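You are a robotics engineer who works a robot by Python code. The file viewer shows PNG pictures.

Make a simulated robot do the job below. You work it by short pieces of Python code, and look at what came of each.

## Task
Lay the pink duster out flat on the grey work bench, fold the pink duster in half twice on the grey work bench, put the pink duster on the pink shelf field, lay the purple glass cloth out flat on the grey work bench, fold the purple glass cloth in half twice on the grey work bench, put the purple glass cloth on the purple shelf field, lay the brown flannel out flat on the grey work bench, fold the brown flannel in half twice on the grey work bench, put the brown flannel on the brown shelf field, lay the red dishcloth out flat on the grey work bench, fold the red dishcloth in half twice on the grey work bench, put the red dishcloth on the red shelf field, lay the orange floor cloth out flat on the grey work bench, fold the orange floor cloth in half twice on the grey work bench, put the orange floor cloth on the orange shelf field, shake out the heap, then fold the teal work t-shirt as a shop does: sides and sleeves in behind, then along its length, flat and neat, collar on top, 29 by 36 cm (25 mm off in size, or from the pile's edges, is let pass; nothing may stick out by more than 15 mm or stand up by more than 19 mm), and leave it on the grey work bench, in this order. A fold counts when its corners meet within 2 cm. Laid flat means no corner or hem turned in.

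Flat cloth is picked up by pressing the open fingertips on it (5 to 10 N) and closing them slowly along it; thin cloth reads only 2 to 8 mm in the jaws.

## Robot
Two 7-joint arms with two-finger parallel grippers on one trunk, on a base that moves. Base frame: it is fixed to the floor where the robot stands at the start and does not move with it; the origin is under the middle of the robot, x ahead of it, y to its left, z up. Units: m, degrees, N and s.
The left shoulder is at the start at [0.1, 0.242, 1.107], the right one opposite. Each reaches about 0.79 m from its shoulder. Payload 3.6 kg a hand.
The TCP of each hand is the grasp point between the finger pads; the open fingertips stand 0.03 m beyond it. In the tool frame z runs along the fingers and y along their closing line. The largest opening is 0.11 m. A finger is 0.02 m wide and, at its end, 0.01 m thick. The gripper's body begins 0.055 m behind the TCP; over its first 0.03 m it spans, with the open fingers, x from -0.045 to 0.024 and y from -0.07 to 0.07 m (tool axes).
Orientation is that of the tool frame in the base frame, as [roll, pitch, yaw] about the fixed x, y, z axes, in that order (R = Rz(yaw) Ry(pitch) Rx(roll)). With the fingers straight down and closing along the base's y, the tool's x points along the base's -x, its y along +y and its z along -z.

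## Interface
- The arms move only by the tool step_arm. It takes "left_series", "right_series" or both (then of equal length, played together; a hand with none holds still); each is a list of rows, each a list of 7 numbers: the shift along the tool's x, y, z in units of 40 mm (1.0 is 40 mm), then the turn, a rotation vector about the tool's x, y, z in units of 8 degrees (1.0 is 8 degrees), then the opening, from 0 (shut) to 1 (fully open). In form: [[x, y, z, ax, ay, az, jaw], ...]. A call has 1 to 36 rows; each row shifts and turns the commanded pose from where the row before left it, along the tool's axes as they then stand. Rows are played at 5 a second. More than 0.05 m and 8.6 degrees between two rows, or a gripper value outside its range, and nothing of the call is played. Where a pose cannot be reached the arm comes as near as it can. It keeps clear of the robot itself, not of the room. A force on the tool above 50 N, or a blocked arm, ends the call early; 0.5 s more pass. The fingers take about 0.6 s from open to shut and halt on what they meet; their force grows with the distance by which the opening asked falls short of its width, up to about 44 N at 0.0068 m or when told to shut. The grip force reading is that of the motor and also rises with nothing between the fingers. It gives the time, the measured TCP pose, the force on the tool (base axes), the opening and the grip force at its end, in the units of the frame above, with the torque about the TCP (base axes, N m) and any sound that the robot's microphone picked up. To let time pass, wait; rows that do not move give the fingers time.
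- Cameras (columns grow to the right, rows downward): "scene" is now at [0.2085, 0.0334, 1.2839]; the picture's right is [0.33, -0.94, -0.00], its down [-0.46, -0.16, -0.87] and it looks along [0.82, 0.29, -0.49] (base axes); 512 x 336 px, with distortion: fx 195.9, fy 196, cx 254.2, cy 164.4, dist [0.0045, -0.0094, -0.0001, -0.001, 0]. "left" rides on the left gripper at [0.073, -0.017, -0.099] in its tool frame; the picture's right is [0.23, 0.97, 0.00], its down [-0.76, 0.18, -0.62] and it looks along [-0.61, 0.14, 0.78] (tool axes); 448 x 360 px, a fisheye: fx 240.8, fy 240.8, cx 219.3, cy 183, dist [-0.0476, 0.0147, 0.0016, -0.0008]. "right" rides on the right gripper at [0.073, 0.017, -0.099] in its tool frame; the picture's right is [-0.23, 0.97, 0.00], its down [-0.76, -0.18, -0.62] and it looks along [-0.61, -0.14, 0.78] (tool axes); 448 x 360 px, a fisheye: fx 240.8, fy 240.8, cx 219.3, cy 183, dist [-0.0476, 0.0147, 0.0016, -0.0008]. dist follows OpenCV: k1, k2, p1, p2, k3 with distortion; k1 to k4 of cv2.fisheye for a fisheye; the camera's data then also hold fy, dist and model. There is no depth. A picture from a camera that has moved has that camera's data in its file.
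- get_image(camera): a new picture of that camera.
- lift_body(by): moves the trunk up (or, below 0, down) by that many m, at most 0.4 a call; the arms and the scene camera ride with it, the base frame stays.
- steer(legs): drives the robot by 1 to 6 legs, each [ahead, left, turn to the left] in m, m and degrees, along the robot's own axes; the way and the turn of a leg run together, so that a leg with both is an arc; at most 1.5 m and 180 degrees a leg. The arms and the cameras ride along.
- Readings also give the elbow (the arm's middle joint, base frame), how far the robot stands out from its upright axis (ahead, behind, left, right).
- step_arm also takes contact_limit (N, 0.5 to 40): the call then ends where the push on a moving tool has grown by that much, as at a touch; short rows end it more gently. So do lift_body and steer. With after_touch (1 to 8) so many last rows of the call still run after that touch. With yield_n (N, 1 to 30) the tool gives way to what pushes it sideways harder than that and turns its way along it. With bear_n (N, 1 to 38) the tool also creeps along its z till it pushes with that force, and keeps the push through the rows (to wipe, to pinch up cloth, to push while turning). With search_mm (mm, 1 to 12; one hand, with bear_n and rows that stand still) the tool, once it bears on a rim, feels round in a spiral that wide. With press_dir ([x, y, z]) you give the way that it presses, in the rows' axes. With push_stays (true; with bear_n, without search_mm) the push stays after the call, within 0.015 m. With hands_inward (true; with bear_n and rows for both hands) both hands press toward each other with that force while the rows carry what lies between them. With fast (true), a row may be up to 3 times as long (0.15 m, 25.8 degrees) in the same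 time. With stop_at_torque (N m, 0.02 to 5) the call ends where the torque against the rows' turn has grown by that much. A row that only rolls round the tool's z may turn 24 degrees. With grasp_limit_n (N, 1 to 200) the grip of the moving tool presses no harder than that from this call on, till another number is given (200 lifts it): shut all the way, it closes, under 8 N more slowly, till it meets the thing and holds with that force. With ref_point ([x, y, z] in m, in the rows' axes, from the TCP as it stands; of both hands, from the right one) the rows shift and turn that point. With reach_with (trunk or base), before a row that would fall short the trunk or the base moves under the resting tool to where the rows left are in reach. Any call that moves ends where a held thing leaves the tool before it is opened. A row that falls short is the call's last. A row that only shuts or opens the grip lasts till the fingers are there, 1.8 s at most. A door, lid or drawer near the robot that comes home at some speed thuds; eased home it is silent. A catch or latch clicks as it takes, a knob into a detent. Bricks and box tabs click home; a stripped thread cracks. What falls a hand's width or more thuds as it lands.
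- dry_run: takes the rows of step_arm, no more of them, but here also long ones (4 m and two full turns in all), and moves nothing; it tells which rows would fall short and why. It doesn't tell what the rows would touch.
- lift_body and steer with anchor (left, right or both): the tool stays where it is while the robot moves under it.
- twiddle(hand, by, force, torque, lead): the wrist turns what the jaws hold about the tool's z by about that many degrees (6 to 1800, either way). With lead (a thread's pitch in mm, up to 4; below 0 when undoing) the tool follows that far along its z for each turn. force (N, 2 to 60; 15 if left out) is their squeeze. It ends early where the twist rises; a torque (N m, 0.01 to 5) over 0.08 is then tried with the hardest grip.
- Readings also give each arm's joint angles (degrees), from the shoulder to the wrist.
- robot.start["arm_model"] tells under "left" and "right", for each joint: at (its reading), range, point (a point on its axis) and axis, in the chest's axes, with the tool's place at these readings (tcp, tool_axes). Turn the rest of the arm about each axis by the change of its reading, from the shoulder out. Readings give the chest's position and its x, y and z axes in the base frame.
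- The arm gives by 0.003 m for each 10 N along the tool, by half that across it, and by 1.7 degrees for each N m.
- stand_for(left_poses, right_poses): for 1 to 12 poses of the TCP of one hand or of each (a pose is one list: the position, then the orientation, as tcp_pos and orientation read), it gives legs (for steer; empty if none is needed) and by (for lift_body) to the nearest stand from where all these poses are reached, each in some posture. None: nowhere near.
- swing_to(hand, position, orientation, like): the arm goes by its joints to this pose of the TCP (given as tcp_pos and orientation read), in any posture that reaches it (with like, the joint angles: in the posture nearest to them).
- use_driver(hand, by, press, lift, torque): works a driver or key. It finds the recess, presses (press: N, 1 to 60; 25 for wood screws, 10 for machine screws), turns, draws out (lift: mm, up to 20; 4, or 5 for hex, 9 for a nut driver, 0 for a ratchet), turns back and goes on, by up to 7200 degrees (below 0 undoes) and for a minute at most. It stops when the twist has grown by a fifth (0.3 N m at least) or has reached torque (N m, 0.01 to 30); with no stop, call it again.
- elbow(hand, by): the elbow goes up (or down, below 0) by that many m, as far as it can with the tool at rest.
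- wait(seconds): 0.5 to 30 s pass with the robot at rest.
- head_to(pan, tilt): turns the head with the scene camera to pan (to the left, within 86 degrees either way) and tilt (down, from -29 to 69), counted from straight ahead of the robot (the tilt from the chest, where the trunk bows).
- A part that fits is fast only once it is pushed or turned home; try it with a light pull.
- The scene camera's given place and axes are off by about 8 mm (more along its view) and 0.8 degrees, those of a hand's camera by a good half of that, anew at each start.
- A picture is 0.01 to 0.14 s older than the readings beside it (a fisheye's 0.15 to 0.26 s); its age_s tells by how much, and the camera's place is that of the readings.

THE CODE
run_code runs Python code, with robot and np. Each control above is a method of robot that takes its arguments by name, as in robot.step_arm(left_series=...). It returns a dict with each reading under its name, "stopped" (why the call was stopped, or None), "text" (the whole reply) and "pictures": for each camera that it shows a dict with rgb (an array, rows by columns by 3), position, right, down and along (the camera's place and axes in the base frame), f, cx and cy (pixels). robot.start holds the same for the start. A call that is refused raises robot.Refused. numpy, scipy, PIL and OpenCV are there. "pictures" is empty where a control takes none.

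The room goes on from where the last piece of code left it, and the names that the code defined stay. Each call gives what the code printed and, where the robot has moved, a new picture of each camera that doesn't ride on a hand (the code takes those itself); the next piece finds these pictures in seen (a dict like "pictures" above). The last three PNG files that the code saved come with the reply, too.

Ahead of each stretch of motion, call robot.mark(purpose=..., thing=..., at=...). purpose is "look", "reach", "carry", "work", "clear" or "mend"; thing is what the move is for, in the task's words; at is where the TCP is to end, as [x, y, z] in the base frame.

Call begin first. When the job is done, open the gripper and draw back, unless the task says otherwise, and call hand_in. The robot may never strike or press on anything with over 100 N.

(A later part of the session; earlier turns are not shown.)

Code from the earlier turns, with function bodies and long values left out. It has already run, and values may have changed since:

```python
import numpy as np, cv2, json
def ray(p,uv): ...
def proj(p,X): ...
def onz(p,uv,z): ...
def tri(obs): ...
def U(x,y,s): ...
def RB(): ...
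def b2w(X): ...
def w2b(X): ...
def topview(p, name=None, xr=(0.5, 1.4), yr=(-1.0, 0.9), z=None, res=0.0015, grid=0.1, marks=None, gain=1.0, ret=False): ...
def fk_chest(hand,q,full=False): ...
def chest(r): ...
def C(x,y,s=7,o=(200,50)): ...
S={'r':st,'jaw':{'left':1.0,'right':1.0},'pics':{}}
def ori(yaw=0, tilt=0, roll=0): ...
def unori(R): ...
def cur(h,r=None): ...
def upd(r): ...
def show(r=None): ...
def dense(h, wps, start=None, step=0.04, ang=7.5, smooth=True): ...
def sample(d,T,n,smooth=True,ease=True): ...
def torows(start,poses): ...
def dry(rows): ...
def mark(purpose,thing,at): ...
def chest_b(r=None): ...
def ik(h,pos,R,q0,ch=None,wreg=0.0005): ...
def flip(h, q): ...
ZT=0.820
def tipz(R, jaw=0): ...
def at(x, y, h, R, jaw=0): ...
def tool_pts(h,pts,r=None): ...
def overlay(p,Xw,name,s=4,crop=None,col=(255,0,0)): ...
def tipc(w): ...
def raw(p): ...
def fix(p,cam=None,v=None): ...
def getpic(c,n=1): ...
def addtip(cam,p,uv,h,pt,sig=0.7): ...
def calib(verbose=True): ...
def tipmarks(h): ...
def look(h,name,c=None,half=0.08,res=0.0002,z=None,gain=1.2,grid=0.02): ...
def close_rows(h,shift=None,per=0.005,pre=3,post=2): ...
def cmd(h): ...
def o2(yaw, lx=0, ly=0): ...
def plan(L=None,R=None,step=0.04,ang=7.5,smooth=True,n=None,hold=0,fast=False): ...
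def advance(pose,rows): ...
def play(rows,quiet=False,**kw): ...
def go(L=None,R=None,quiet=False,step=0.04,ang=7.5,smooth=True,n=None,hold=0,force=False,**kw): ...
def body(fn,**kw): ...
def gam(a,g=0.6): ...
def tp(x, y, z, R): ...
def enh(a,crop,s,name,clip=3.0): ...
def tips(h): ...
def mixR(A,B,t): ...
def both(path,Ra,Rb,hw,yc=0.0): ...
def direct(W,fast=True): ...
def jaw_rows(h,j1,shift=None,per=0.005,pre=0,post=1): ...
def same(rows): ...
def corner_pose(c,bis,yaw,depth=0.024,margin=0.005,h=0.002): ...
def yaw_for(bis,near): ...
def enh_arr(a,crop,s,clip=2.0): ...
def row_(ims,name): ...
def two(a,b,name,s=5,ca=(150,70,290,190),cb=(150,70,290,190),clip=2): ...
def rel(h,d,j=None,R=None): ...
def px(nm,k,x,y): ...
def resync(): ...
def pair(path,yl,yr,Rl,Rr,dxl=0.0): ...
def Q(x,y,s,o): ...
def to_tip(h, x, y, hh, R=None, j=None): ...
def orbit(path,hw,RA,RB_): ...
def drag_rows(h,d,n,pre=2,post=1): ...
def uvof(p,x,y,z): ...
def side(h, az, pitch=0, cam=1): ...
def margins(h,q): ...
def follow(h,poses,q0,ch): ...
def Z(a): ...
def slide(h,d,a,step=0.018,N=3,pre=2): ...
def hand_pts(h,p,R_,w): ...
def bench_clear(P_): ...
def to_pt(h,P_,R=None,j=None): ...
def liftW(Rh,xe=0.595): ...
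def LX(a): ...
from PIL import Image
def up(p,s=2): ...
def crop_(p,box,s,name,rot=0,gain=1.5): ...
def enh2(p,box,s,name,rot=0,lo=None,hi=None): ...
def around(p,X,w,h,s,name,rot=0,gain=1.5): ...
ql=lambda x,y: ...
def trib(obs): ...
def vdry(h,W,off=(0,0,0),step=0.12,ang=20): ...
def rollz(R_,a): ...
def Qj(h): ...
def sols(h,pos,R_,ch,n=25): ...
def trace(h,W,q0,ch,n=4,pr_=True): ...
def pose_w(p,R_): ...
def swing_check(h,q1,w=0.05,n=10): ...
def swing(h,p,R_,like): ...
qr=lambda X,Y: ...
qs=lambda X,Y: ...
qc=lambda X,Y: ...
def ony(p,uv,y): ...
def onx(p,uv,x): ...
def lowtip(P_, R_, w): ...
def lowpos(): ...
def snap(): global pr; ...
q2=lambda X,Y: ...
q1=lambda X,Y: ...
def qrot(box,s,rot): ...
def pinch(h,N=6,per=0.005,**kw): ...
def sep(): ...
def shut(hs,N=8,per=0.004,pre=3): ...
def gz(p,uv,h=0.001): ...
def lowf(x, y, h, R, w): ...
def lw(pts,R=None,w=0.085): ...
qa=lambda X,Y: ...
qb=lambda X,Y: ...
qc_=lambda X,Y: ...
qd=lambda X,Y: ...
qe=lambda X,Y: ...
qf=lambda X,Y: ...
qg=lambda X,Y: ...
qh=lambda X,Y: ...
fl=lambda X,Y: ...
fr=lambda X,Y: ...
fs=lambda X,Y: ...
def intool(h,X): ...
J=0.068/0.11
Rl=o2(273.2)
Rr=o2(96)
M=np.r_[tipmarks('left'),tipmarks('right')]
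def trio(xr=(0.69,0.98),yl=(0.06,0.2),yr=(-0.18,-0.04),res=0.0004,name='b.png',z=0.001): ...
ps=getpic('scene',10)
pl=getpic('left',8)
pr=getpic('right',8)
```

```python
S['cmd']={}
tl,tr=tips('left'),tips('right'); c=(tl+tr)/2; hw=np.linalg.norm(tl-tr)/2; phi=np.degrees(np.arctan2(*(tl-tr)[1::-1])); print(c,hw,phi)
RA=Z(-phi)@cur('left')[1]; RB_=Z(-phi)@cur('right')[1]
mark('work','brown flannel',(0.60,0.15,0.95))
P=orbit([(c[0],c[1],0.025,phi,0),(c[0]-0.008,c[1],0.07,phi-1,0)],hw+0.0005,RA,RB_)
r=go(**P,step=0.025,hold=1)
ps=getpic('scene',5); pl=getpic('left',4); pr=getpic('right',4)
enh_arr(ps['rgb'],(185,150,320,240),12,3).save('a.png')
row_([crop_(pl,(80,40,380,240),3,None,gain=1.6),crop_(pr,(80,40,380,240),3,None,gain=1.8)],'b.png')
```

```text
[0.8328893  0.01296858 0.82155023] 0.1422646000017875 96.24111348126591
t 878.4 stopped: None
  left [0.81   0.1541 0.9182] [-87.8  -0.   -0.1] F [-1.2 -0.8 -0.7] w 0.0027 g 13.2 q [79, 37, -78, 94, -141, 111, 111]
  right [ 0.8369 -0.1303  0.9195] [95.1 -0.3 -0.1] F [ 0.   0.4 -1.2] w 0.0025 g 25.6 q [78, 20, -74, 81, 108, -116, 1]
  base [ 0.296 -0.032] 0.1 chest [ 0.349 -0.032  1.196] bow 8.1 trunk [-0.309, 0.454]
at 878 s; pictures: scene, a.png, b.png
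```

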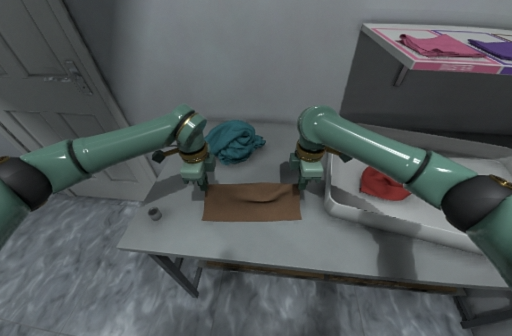

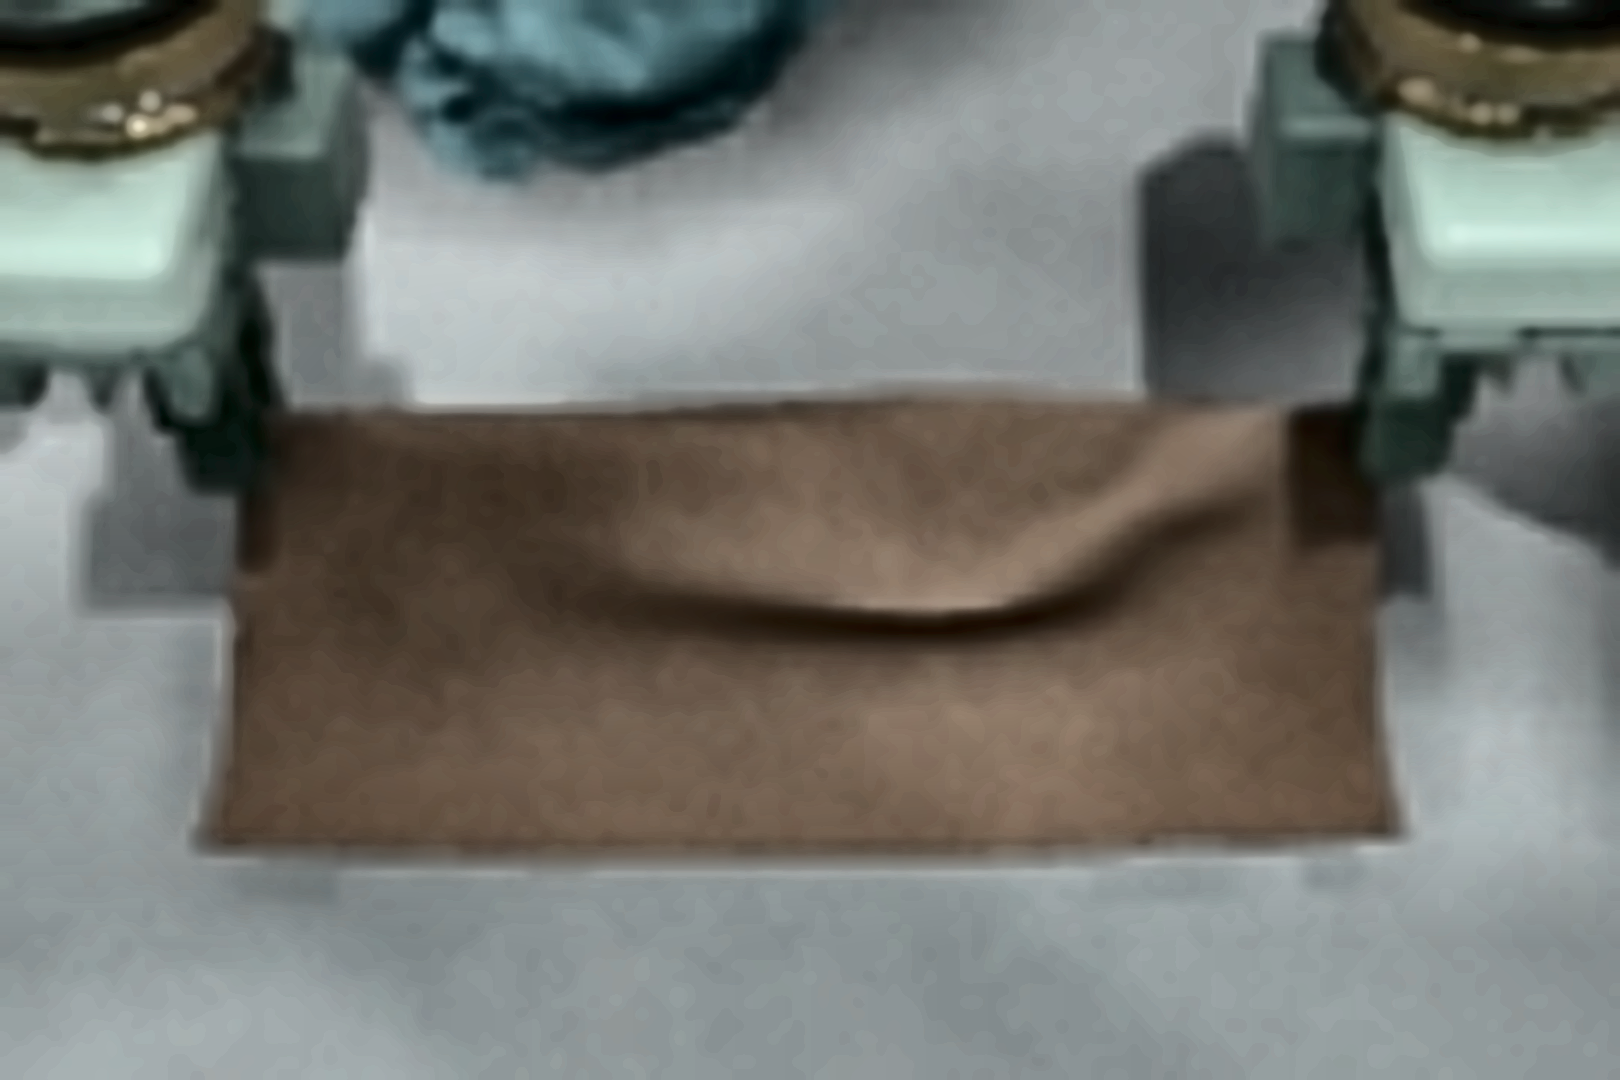

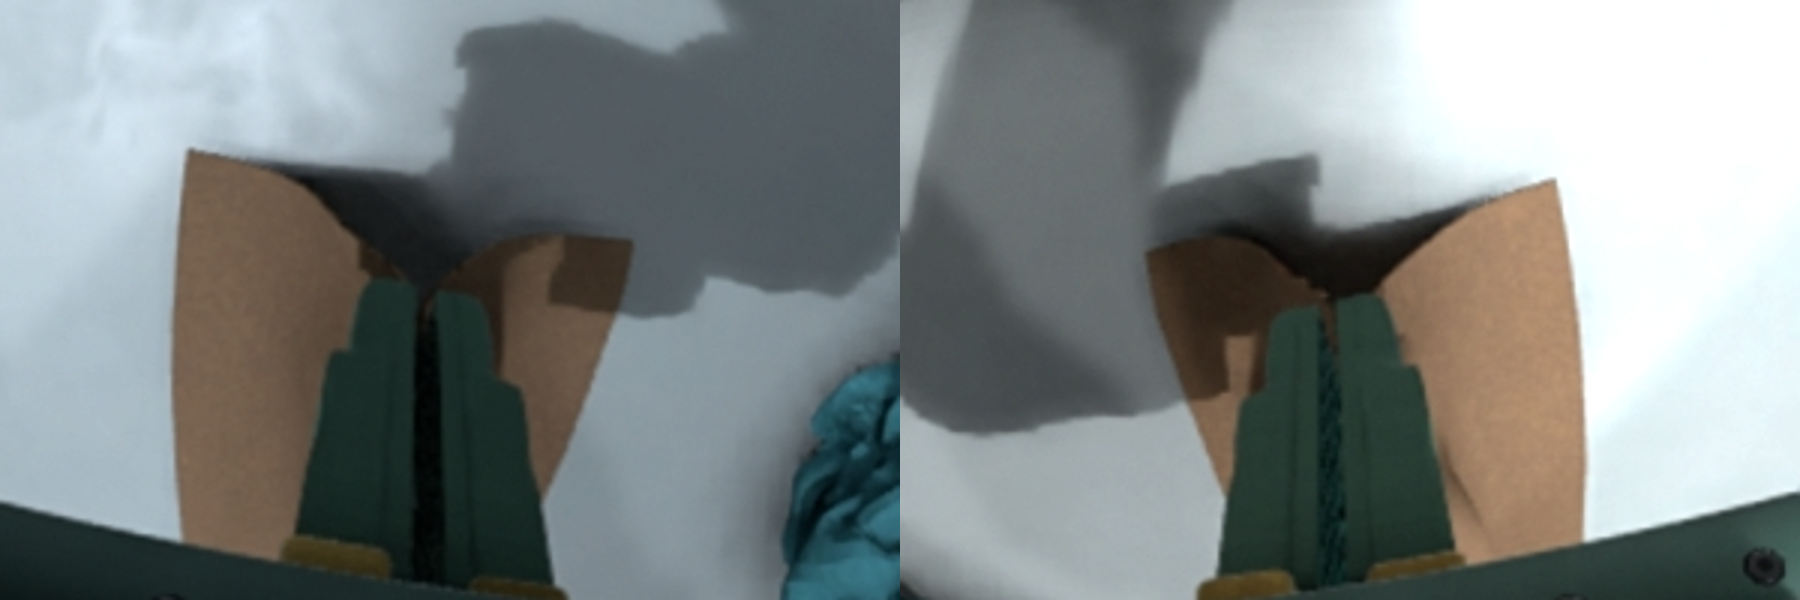

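```python
hw2=hw+0.002
P=orbit([(0.80,0.010,0.115,94,-1),(0.75,0.006,0.14,92,-4),(0.67,0.003,0.145,90,-11),(0.61,0.0,0.13,90,-16),(0.598,0.0,0.10,90,-18)],hw2,RA,RB_)
r=go(**P,step=0.028,hold=1)
ps=getpic('scene',3); pl=getpic('left',2); pr=getpic('right',2)
crop_(ps,(130,160,380,336),4,'a.png',gain=1.5)
row_([crop_(pl,(100,40,340,240),3,None,gain=1.6),crop_(pr,(100,40,340,240),3,None,gain=1.6)],'b.png')
```

```text
t 881.2 stopped: None
  left [0.6061 0.1443 0.9457] [-92.9   0.6 -18.2] F [-1.8 -0.6 -0.5] w 0.0027 g 13.0 q [73, 47, -77, 129, -131, 124, 125]
  right [ 0.6045 -0.1445  0.947 ] [90.2 -0.3 17.6] F [-0.3  0.1 -0.4] w 0.0025 g 24.6 q [82, 35, -86, 125, 131, -114, 38]
  base [ 0.296 -0.032] 0.1 chest [ 0.349 -0.032  1.197] bow 8.0 trunk [-0.309, 0.454]
at 882 s; pictures: scene, a.png, b.png
```

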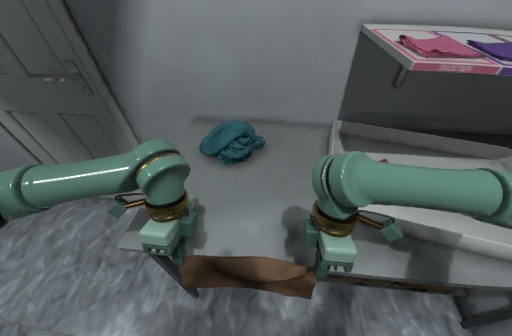

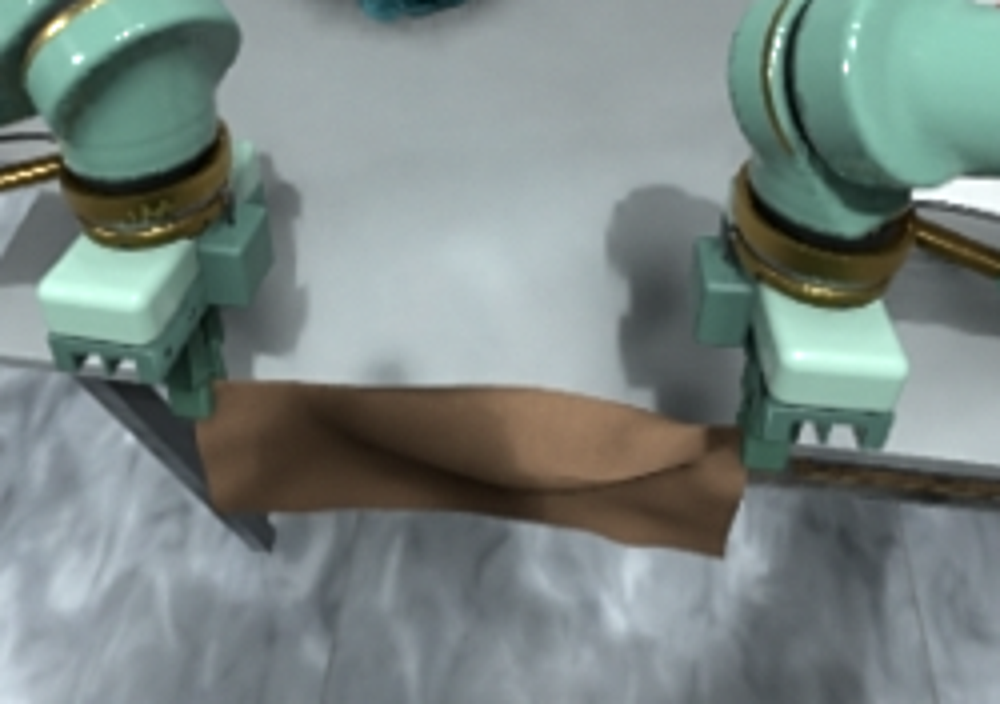

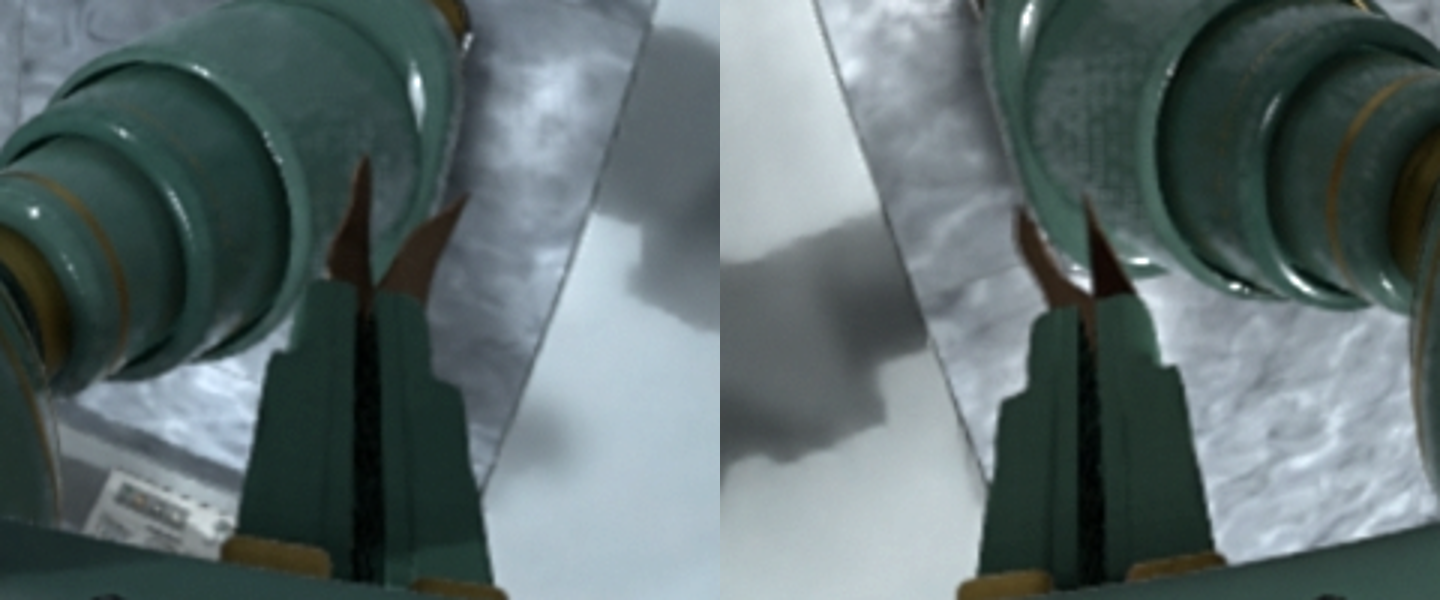

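```python
mark('work','brown flannel',(0.80,0.145,0.86))
for lean,xe in((-40,0.785),(-36,0.785),(-34,0.775),(-30,0.775)):
    P=orbit([(0.602,0,0.08,90,-20),(0.63,0,0.058,90,-24),(0.68,0,0.035,90,-29),(0.745,0,0.022,90,lean),(xe,0,0.016,90,lean)],hw2+0.0005,RA,RB_)
    t=dry(plan(**P,step=0.025)); print(lean,t[:120])
    if 'every row is in reach' in t: break
r=go(**P,step=0.025,hold=1)
ps=getpic('scene',4); pl=getpic('left',3); pr=getpic('right',3)
topview(ps,'a.png',xr=(0.62,0.88),yr=(-0.2,0.2),res=0.0004,grid=0.02,gain=1.4,marks=np.r_[tipmarks('left'),tipmarks('right')])
row_([crop_(pl,(100,40,340,240),4,None,gain=1.6),crop_(pr,(100,40,340,240),4,None,gain=1.6)],'b.png')
```

```text
-40 every row is in reach
t 885.3 stopped: None
  left [0.8039 0.145  0.8561] [-92.4   1.9 -40.2] F [ 0.1 -0.5  0.1] w 0.0027 g 13.4 q [82, 9, -102, 32, -121, 135, 60]
  right [ 0.8023 -0.1449  0.8548] [90.  -0.3 39.7] F [-0.4  0.6  0.2] w 0.0025 g 25.3 q [78, -2, -87, 22, 150, -141, -10]
  base [ 0.296 -0.032] 0.0 chest [ 0.351 -0.032  1.196] bow 8.1 trunk [-0.309, 0.454]
at 885 s; pictures: scene, a.png, b.png
```

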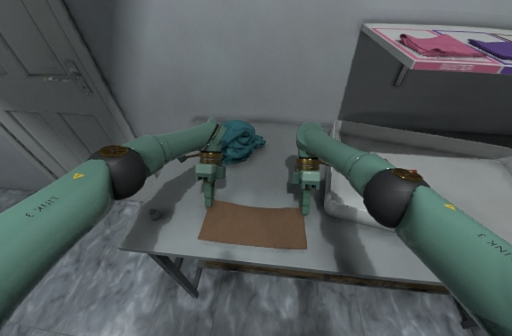

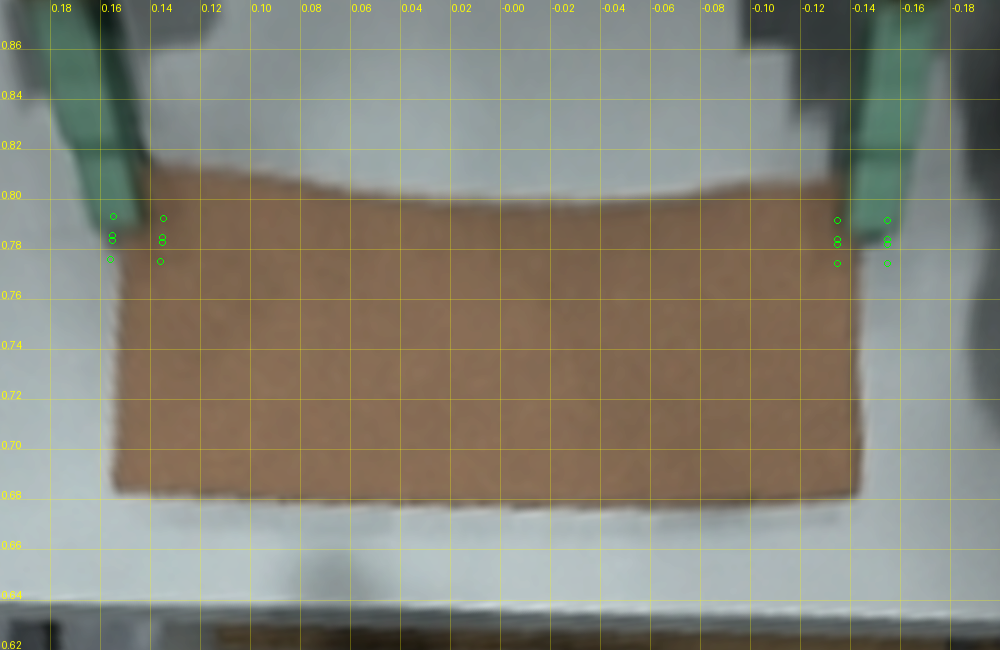

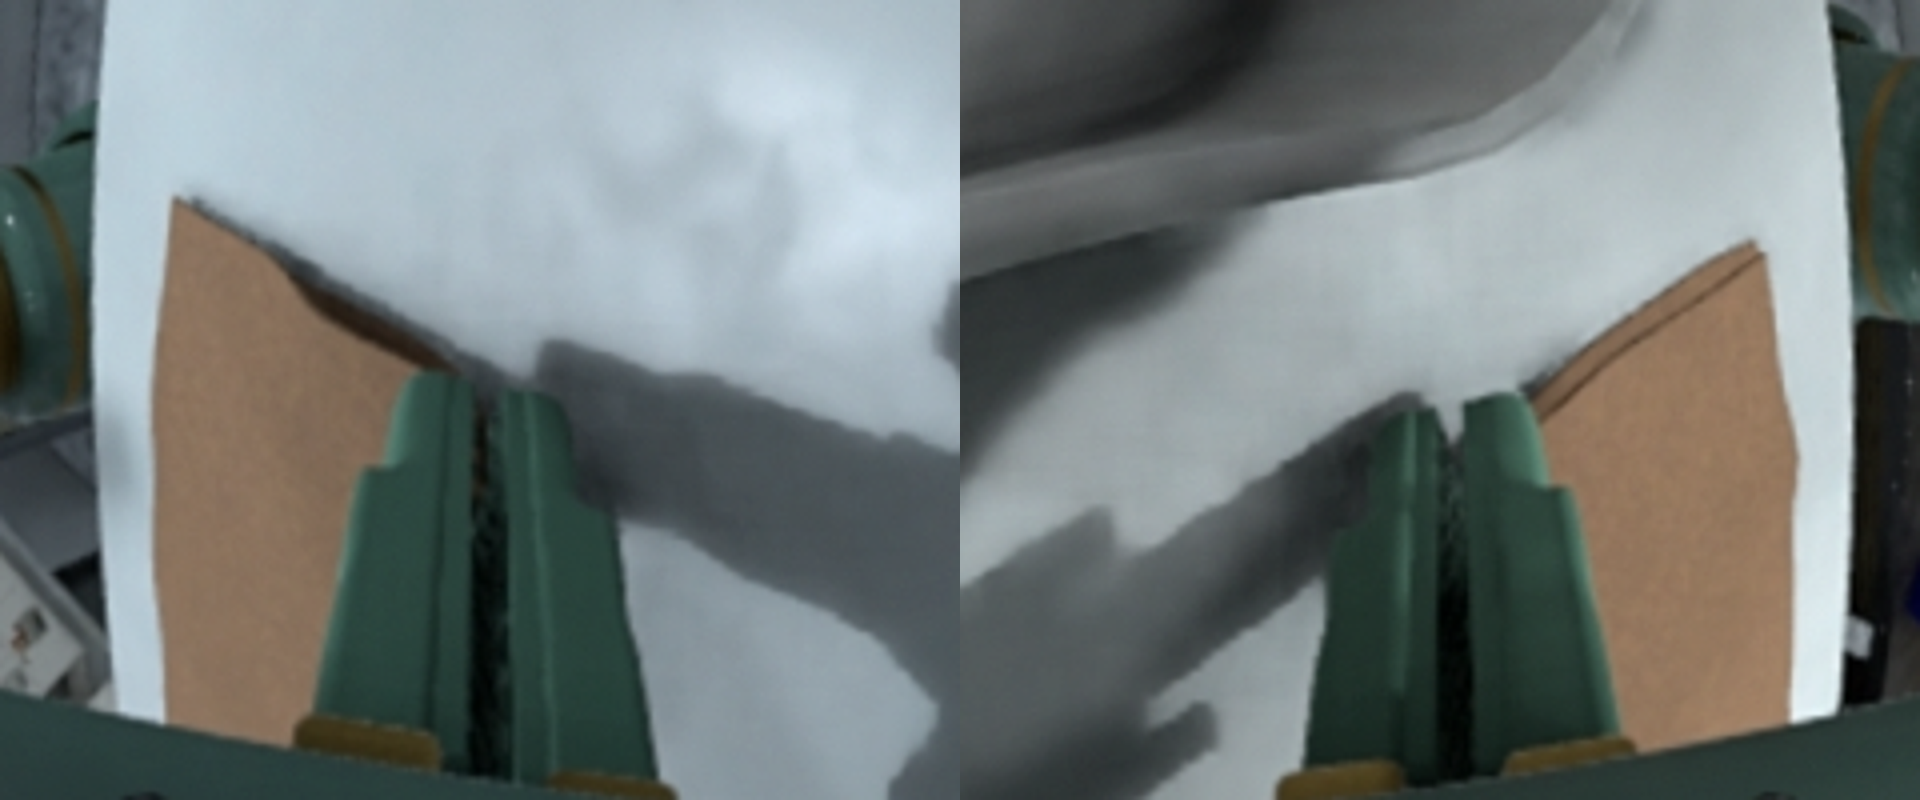

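```python
def let_go():
    go(L=[rel('left',(0.002,-0.0005,-0.003))],R=[rel('right',(0.002,0.0005,-0.003))],quiet=True)
    play({'left':[[0,0,0,0,0,0,0.115]]*2,'right':[[0,0,0,0,0,0,0.115]]*2},quiet=True)
mark('clear','brown flannel',(0.80,0.17,0.90))
let_go()
L=[rel('left',(0.006,0.016,0.001),0.12),rel('left',(0.008,0.026,0.014),0.2),(at(0.80,0.16,0.06,o2(250,-20),0.4),o2(250,-20),0.4)]
Rw=[rel('right',(0.006,-0.016,0.001),0.12),rel('right',(0.006,-0.024,0.014),0.2),(at(0.755,-0.15,0.065,o2(70,-18),0.4),o2(70,-18),0.4)]
r=go(L=L,R=Rw,step=0.025)
ps=getpic('scene',4); pl=getpic('left',3); pr=getpic('right',3)
topview(ps,'a.png',xr=(0.62,0.88),yr=(-0.2,0.2),res=0.0004,grid=0.02,gain=1.4,marks=np.r_[tipmarks('left'),tipmarks('right')])
row_([crop_(pl,(100,40,340,240),4,None,gain=1.6),crop_(pr,(100,40,340,240),4,None,gain=1.6)],'b.png')
```

```text
DRY: right hand would fall short: row 1 (row 1: the arm is stretched; short by 0.007 m and 0.0 degrees; another posture of the arm reaches the last pose; with reach_with the robot looks for a place from which the rows are in reach)
Traceback (most recent call last):
  File "code325", line 8, in <module>
    r=go(L=L,R=Rw,step=0.025)
  File "code26", line 46, in go
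    if not force: raise RuntimeError('not in reach')
                  ^^^^^^^^^^^^^^^^^^^^^^^^^^^^^^^^^^
RuntimeError: not in reach
at 887 s; pictures: scene
```

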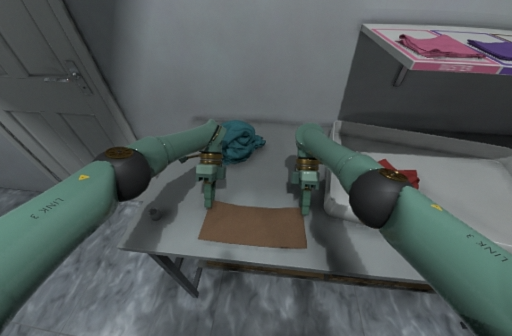

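```python
tl,tr=tips('left'),tips('right')
L=[to_pt('left',tl+[0.003,0.016,0.001],o2(270,-38),0.12),to_pt('left',tl+[0.006,0.026,0.014],o2(268,-33),0.2),(at(0.80,0.16,0.06,o2(250,-20),0.4),o2(250,-20),0.4)]
Rw=[to_pt('right',tr+[0.003,-0.016,0.001],o2(90,-37),0.12),to_pt('right',tr+[0.005,-0.024,0.014],o2(88,-31),0.2),(at(0.755,-0.15,0.065,o2(70,-18),0.4),o2(70,-18),0.4)]
r=go(L=L,R=Rw,step=0.025)
ps=getpic('scene',4); pl=getpic('left',3); pr=getpic('right',3)
topview(ps,'a.png',xr=(0.62,0.88),yr=(-0.2,0.2),res=0.0004,grid=0.02,gain=1.4,marks=np.r_[tipmarks('left'),tipmarks('right')])
row_([crop_(pl,(100,40,340,240),4,None,gain=1.6),crop_(pr,(100,40,340,240),4,None,gain=1.6)],'b.png')
```

```text
t 888.7 stopped: None
  left [0.8114 0.1593 0.9158] [-109.     6.5  -19.4] F [-0.1  0.3 -0.3] w 0.0442 g 0.0 q [88, 29, -91, 72, -124, 119, 73]
  right [ 0.7614 -0.1513  0.9204] [70.9 -6.4 16.6] F [ 1.  -1.3  0.9] w 0.0439 g 0.0 q [86, 26, -89, 87, 133, -116, 29]
  base [ 0.296 -0.032] 0.1 chest [ 0.349 -0.032  1.196] bow 8.1 trunk [-0.309, 0.454]
at 889 s; pictures: scene, a.png, b.png
```

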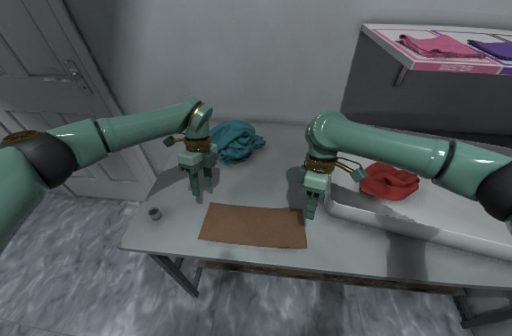

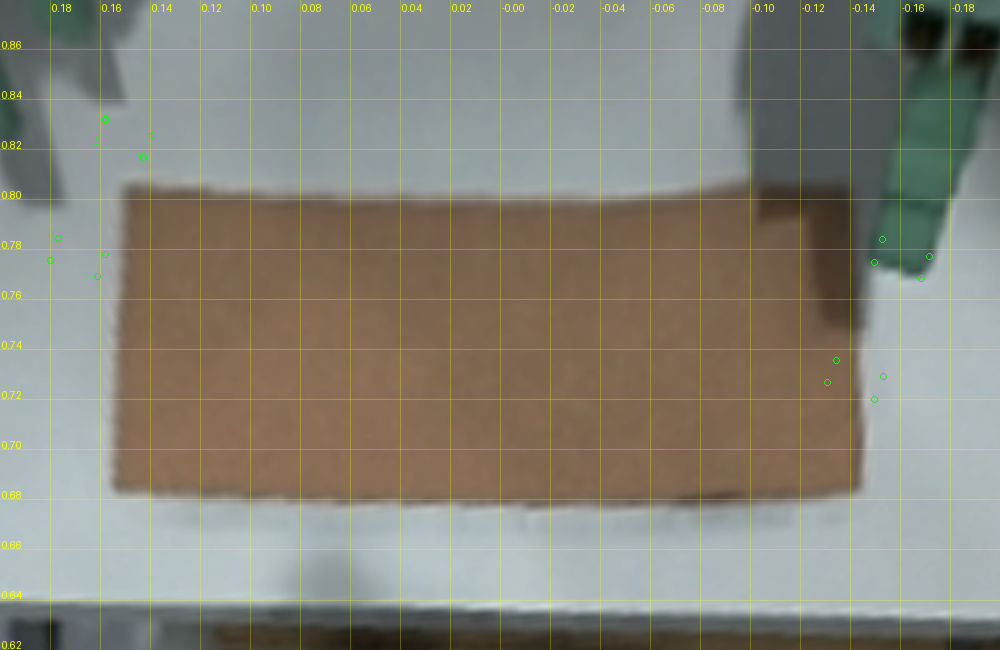

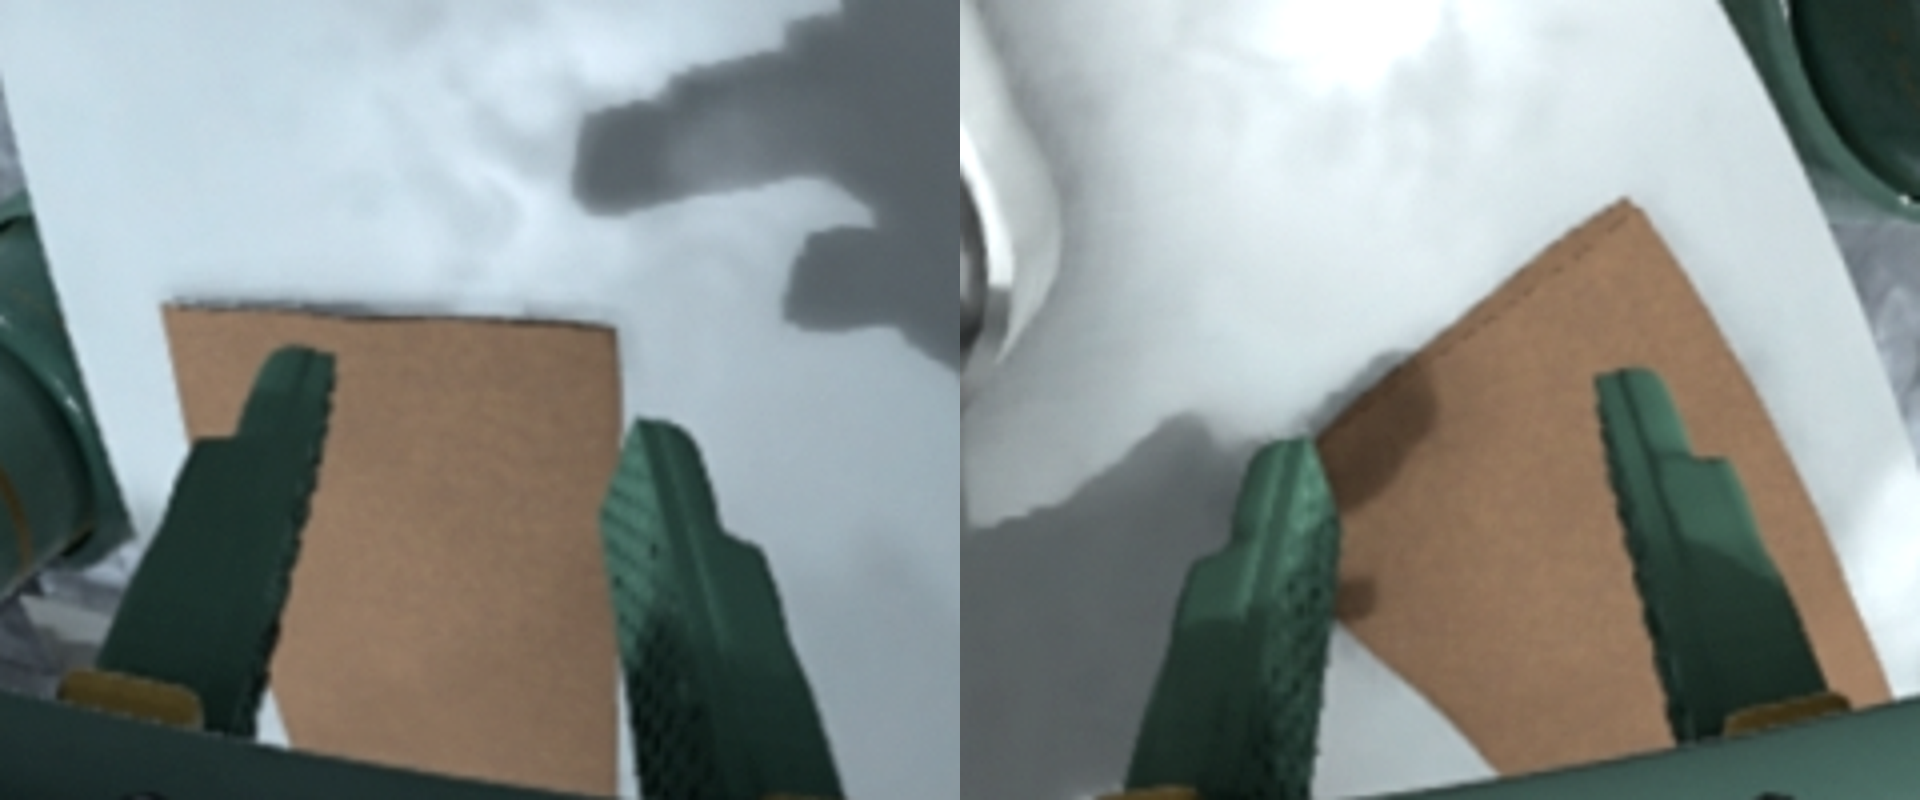

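```python
Rn=o2(0,5); Rf=o2(180,-6); J=0.069/0.11
mark('reach','brown flannel',(0.795,0.006,0.865))
Rw=[(at(0.715,-0.08,0.055,o2(35,-5),0.5),o2(35,-5),0.5),(at(0.686,-0.005,0.035,o2(5,4),J),o2(5,4),J),(at(0.6815,0.0055,0.012,Rn,J),Rn,J)]
Lw=[(at(0.805,0.09,0.055,o2(215,-12),0.5),o2(215,-12),0.5),(at(0.798,0.018,0.035,o2(185,-7),J),o2(185,-7),J),(at(0.794,0.006,0.012,Rf,J),Rf,J)]
r=go(L=Lw,R=Rw,step=0.03,hold=1)
def duo(xr=(0.65,0.84),yr=(-0.17,0.18)):
    global ps,pl,pr
    ps=getpic('scene',2); pl=getpic('left',3); pr=getpic('right',3)
    M=np.r_[tipmarks('left'),tipmarks('right')]
    a=topview(pl,None,xr=((xr[0]+xr[1])/2,xr[1]),yr=yr,res=0.00025,grid=0.02,gain=1.7,marks=M,z=ZT+0.002)
    b=topview(pr,None,xr=(xr[0],(xr[0]+xr[1])/2),yr=yr,res=0.00025,grid=0.02,gain=1.7,marks=M,z=ZT+0.002)
    im=Image.new('RGB',(a.width,a.height+b.height)); im.paste(a,(0,0)); im.paste(b,(0,a.height)); im.save('a.png')
duo()
```

```text
t 891.7 stopped: None
  left [0.7948 0.0051 0.8584] [179.9   6.3   0. ] F [-0.2 -0.6  0.3] w 0.0694 g 0.1 q [83, 12, -94, 75, -127, 98, 33]
  right [0.6784 0.0058 0.8587] [ 0.   4.8 -0.4] F [ 1.1 -0.4  0.4] w 0.0689 g 0.1 q [88, 5, -106, 100, 98, -91, 127]
  base [ 0.296 -0.032] 0.1 chest [ 0.349 -0.032  1.196] bow 8.1 trunk [-0.309, 0.454]
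at 892 s; pictures: scene, a.png
```

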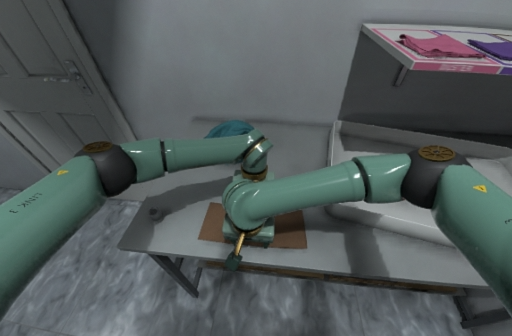

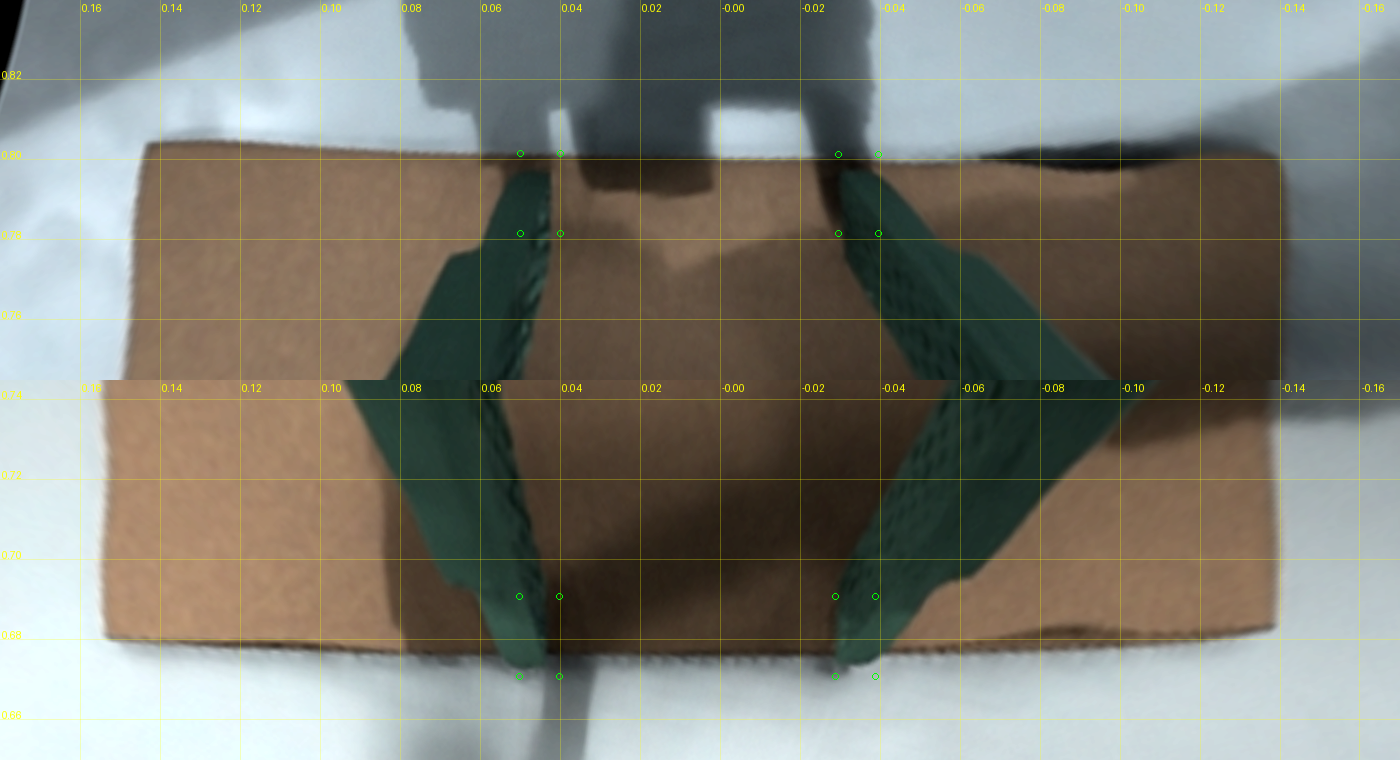

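```python
mark('work','brown flannel',(0.795,0.004,0.853))
go(L=[to_tip('left',0.795,0.004,0.003,Rf)],R=[to_tip('right',0.680,0.008,0.003,Rn)],quiet=True)
r=shut(['left','right'],N=6,per=0.004,pre=4)
duo(); print(tips('left'),tips('right'))
row_([enh_arr(pl['rgb'],(40,70,400,240),3,2),enh_arr(pr['rgb'],(40,70,400,240),3,2)],'c.png')
```

```text
t 902.2 stopped: None
  left [0.799  0.0049 0.852 ] [ 1.8e+02  6.2e+00 -1.0e-01] F [-1.5  1.   5.3] w 0.0025 g 21.6 q [82, 11, -95, 72, -127, 97, 32]
  right [0.6776 0.0068 0.8523] [ 0.1  5.4 -0.5] F [-0.2 -0.2  7.5] w 0.0027 g 18.5 q [87, 4, -107, 99, 97, -91, 127]
  base [ 0.296 -0.032] 0.1 chest [ 0.348 -0.032  1.196] bow 8.0 trunk [-0.309, 0.454]
[0.7957785  0.00496376 0.82217552] [0.68038626 0.00651646 0.82243428]
at 902 s; pictures: scene, a.png
```

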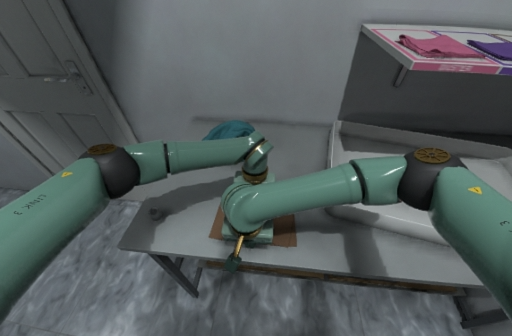

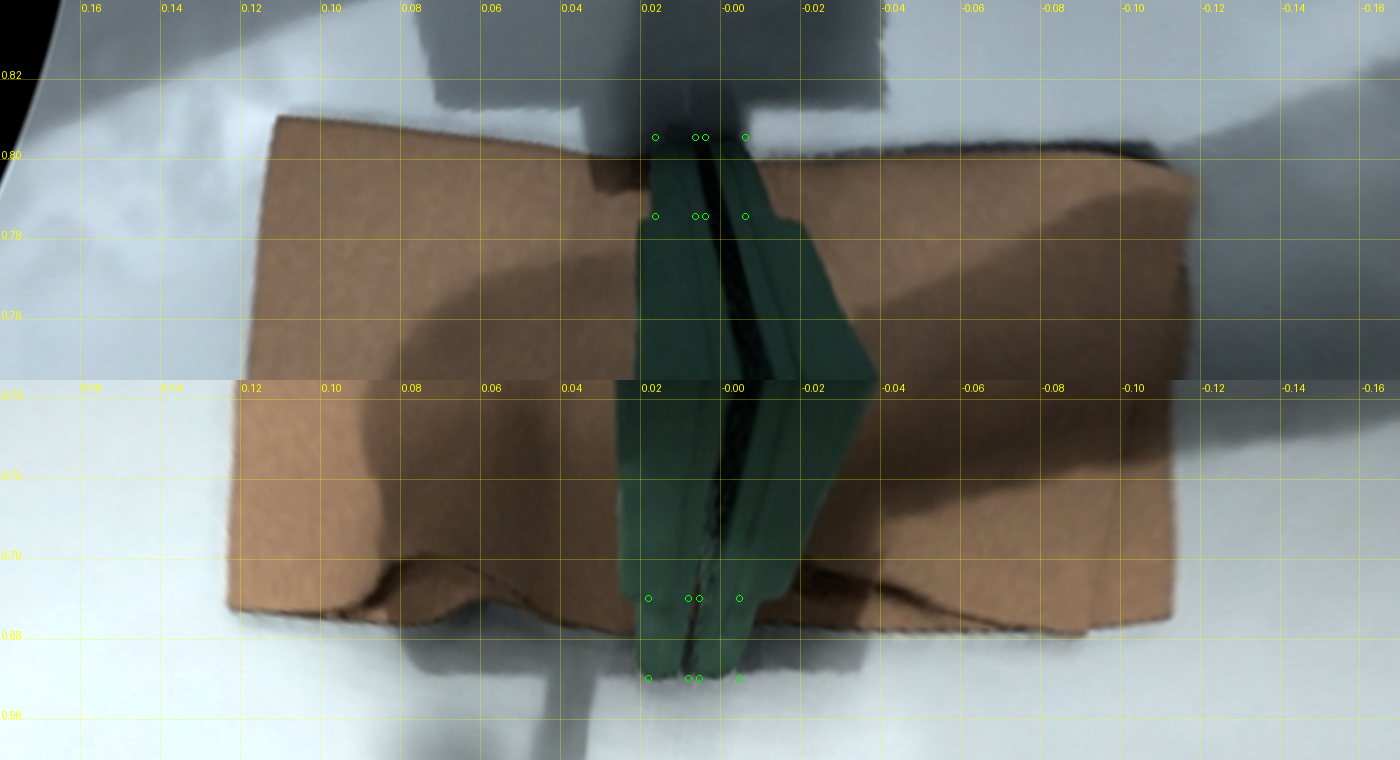

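```python
pl=getpic('left',6); pr=getpic('right',6)
enh_arr(pr['rgb'],(50,70,410,230),5,3).save('a.png'); enh_arr(pl['rgb'],(30,70,390,230),5,3).save('b.png')
print(r['text'][:1500]); print(S['jaw'])
```

```text
clock: 902.2
left_tcp_pos: [0.6053, 0.5216, 0.852]
left_orientation: [-179.9, 6.2, 40.4]
left_force: [-1.8, -0.2, 5.3]
left_mean force: [-1.18, 0.16, 5.79]
left_wrist_torque: [-0.04, 0.02, 0.03]
left_grip_width: 0.0025
left_finger_force: 21.6
left_joint angles: [82.2, 11.3, -94.6, 72.5, -126.8, 97.3, 32.4]
left_elbow: [0.3511, 0.6173, 1.1045]
right_tcp_pos: [0.5116, 0.4443, 0.8523]
right_orientation: [-179.5, 5.4, -139.5]
right_force: [0.0, -0.3, 7.5]
right_mean force: [0.3, -0.45, 5.78]
right_wrist_torque: [0.05, -0.08, -0.01]
right_grip_width: 0.0027
right_finger_force: 18.5
right_joint angles: [87.0, 4.1, -107.0, 99.3, 97.2, -90.6, 126.9]
right_elbow: [0.6878, 0.2343, 1.1235]
left joints allow a turn about the tool's z of: [210.0, -150.0]
right joints allow a turn about the tool's z of: [40.0, -300.0]
trunk travel left (down, up): [-0.309, 0.454]
robot x, y, heading: [0.2457, 0.1676, 40.5]
stands out: [0.613, 0.308, 0.341, 0.305]
chest position: [0.2856, 0.2015, 1.1959]
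chest axes: [[0.7535, 0.6425, -0.1392], [-0.6488, 0.7609, 0.0], [0.1059, 0.0903, 0.9903]]
head pan, tilt: [5.1, 45.0]
{'left': 0.0, 'right': 0.0}
at 902 s; pictures: a.png, b.png
```

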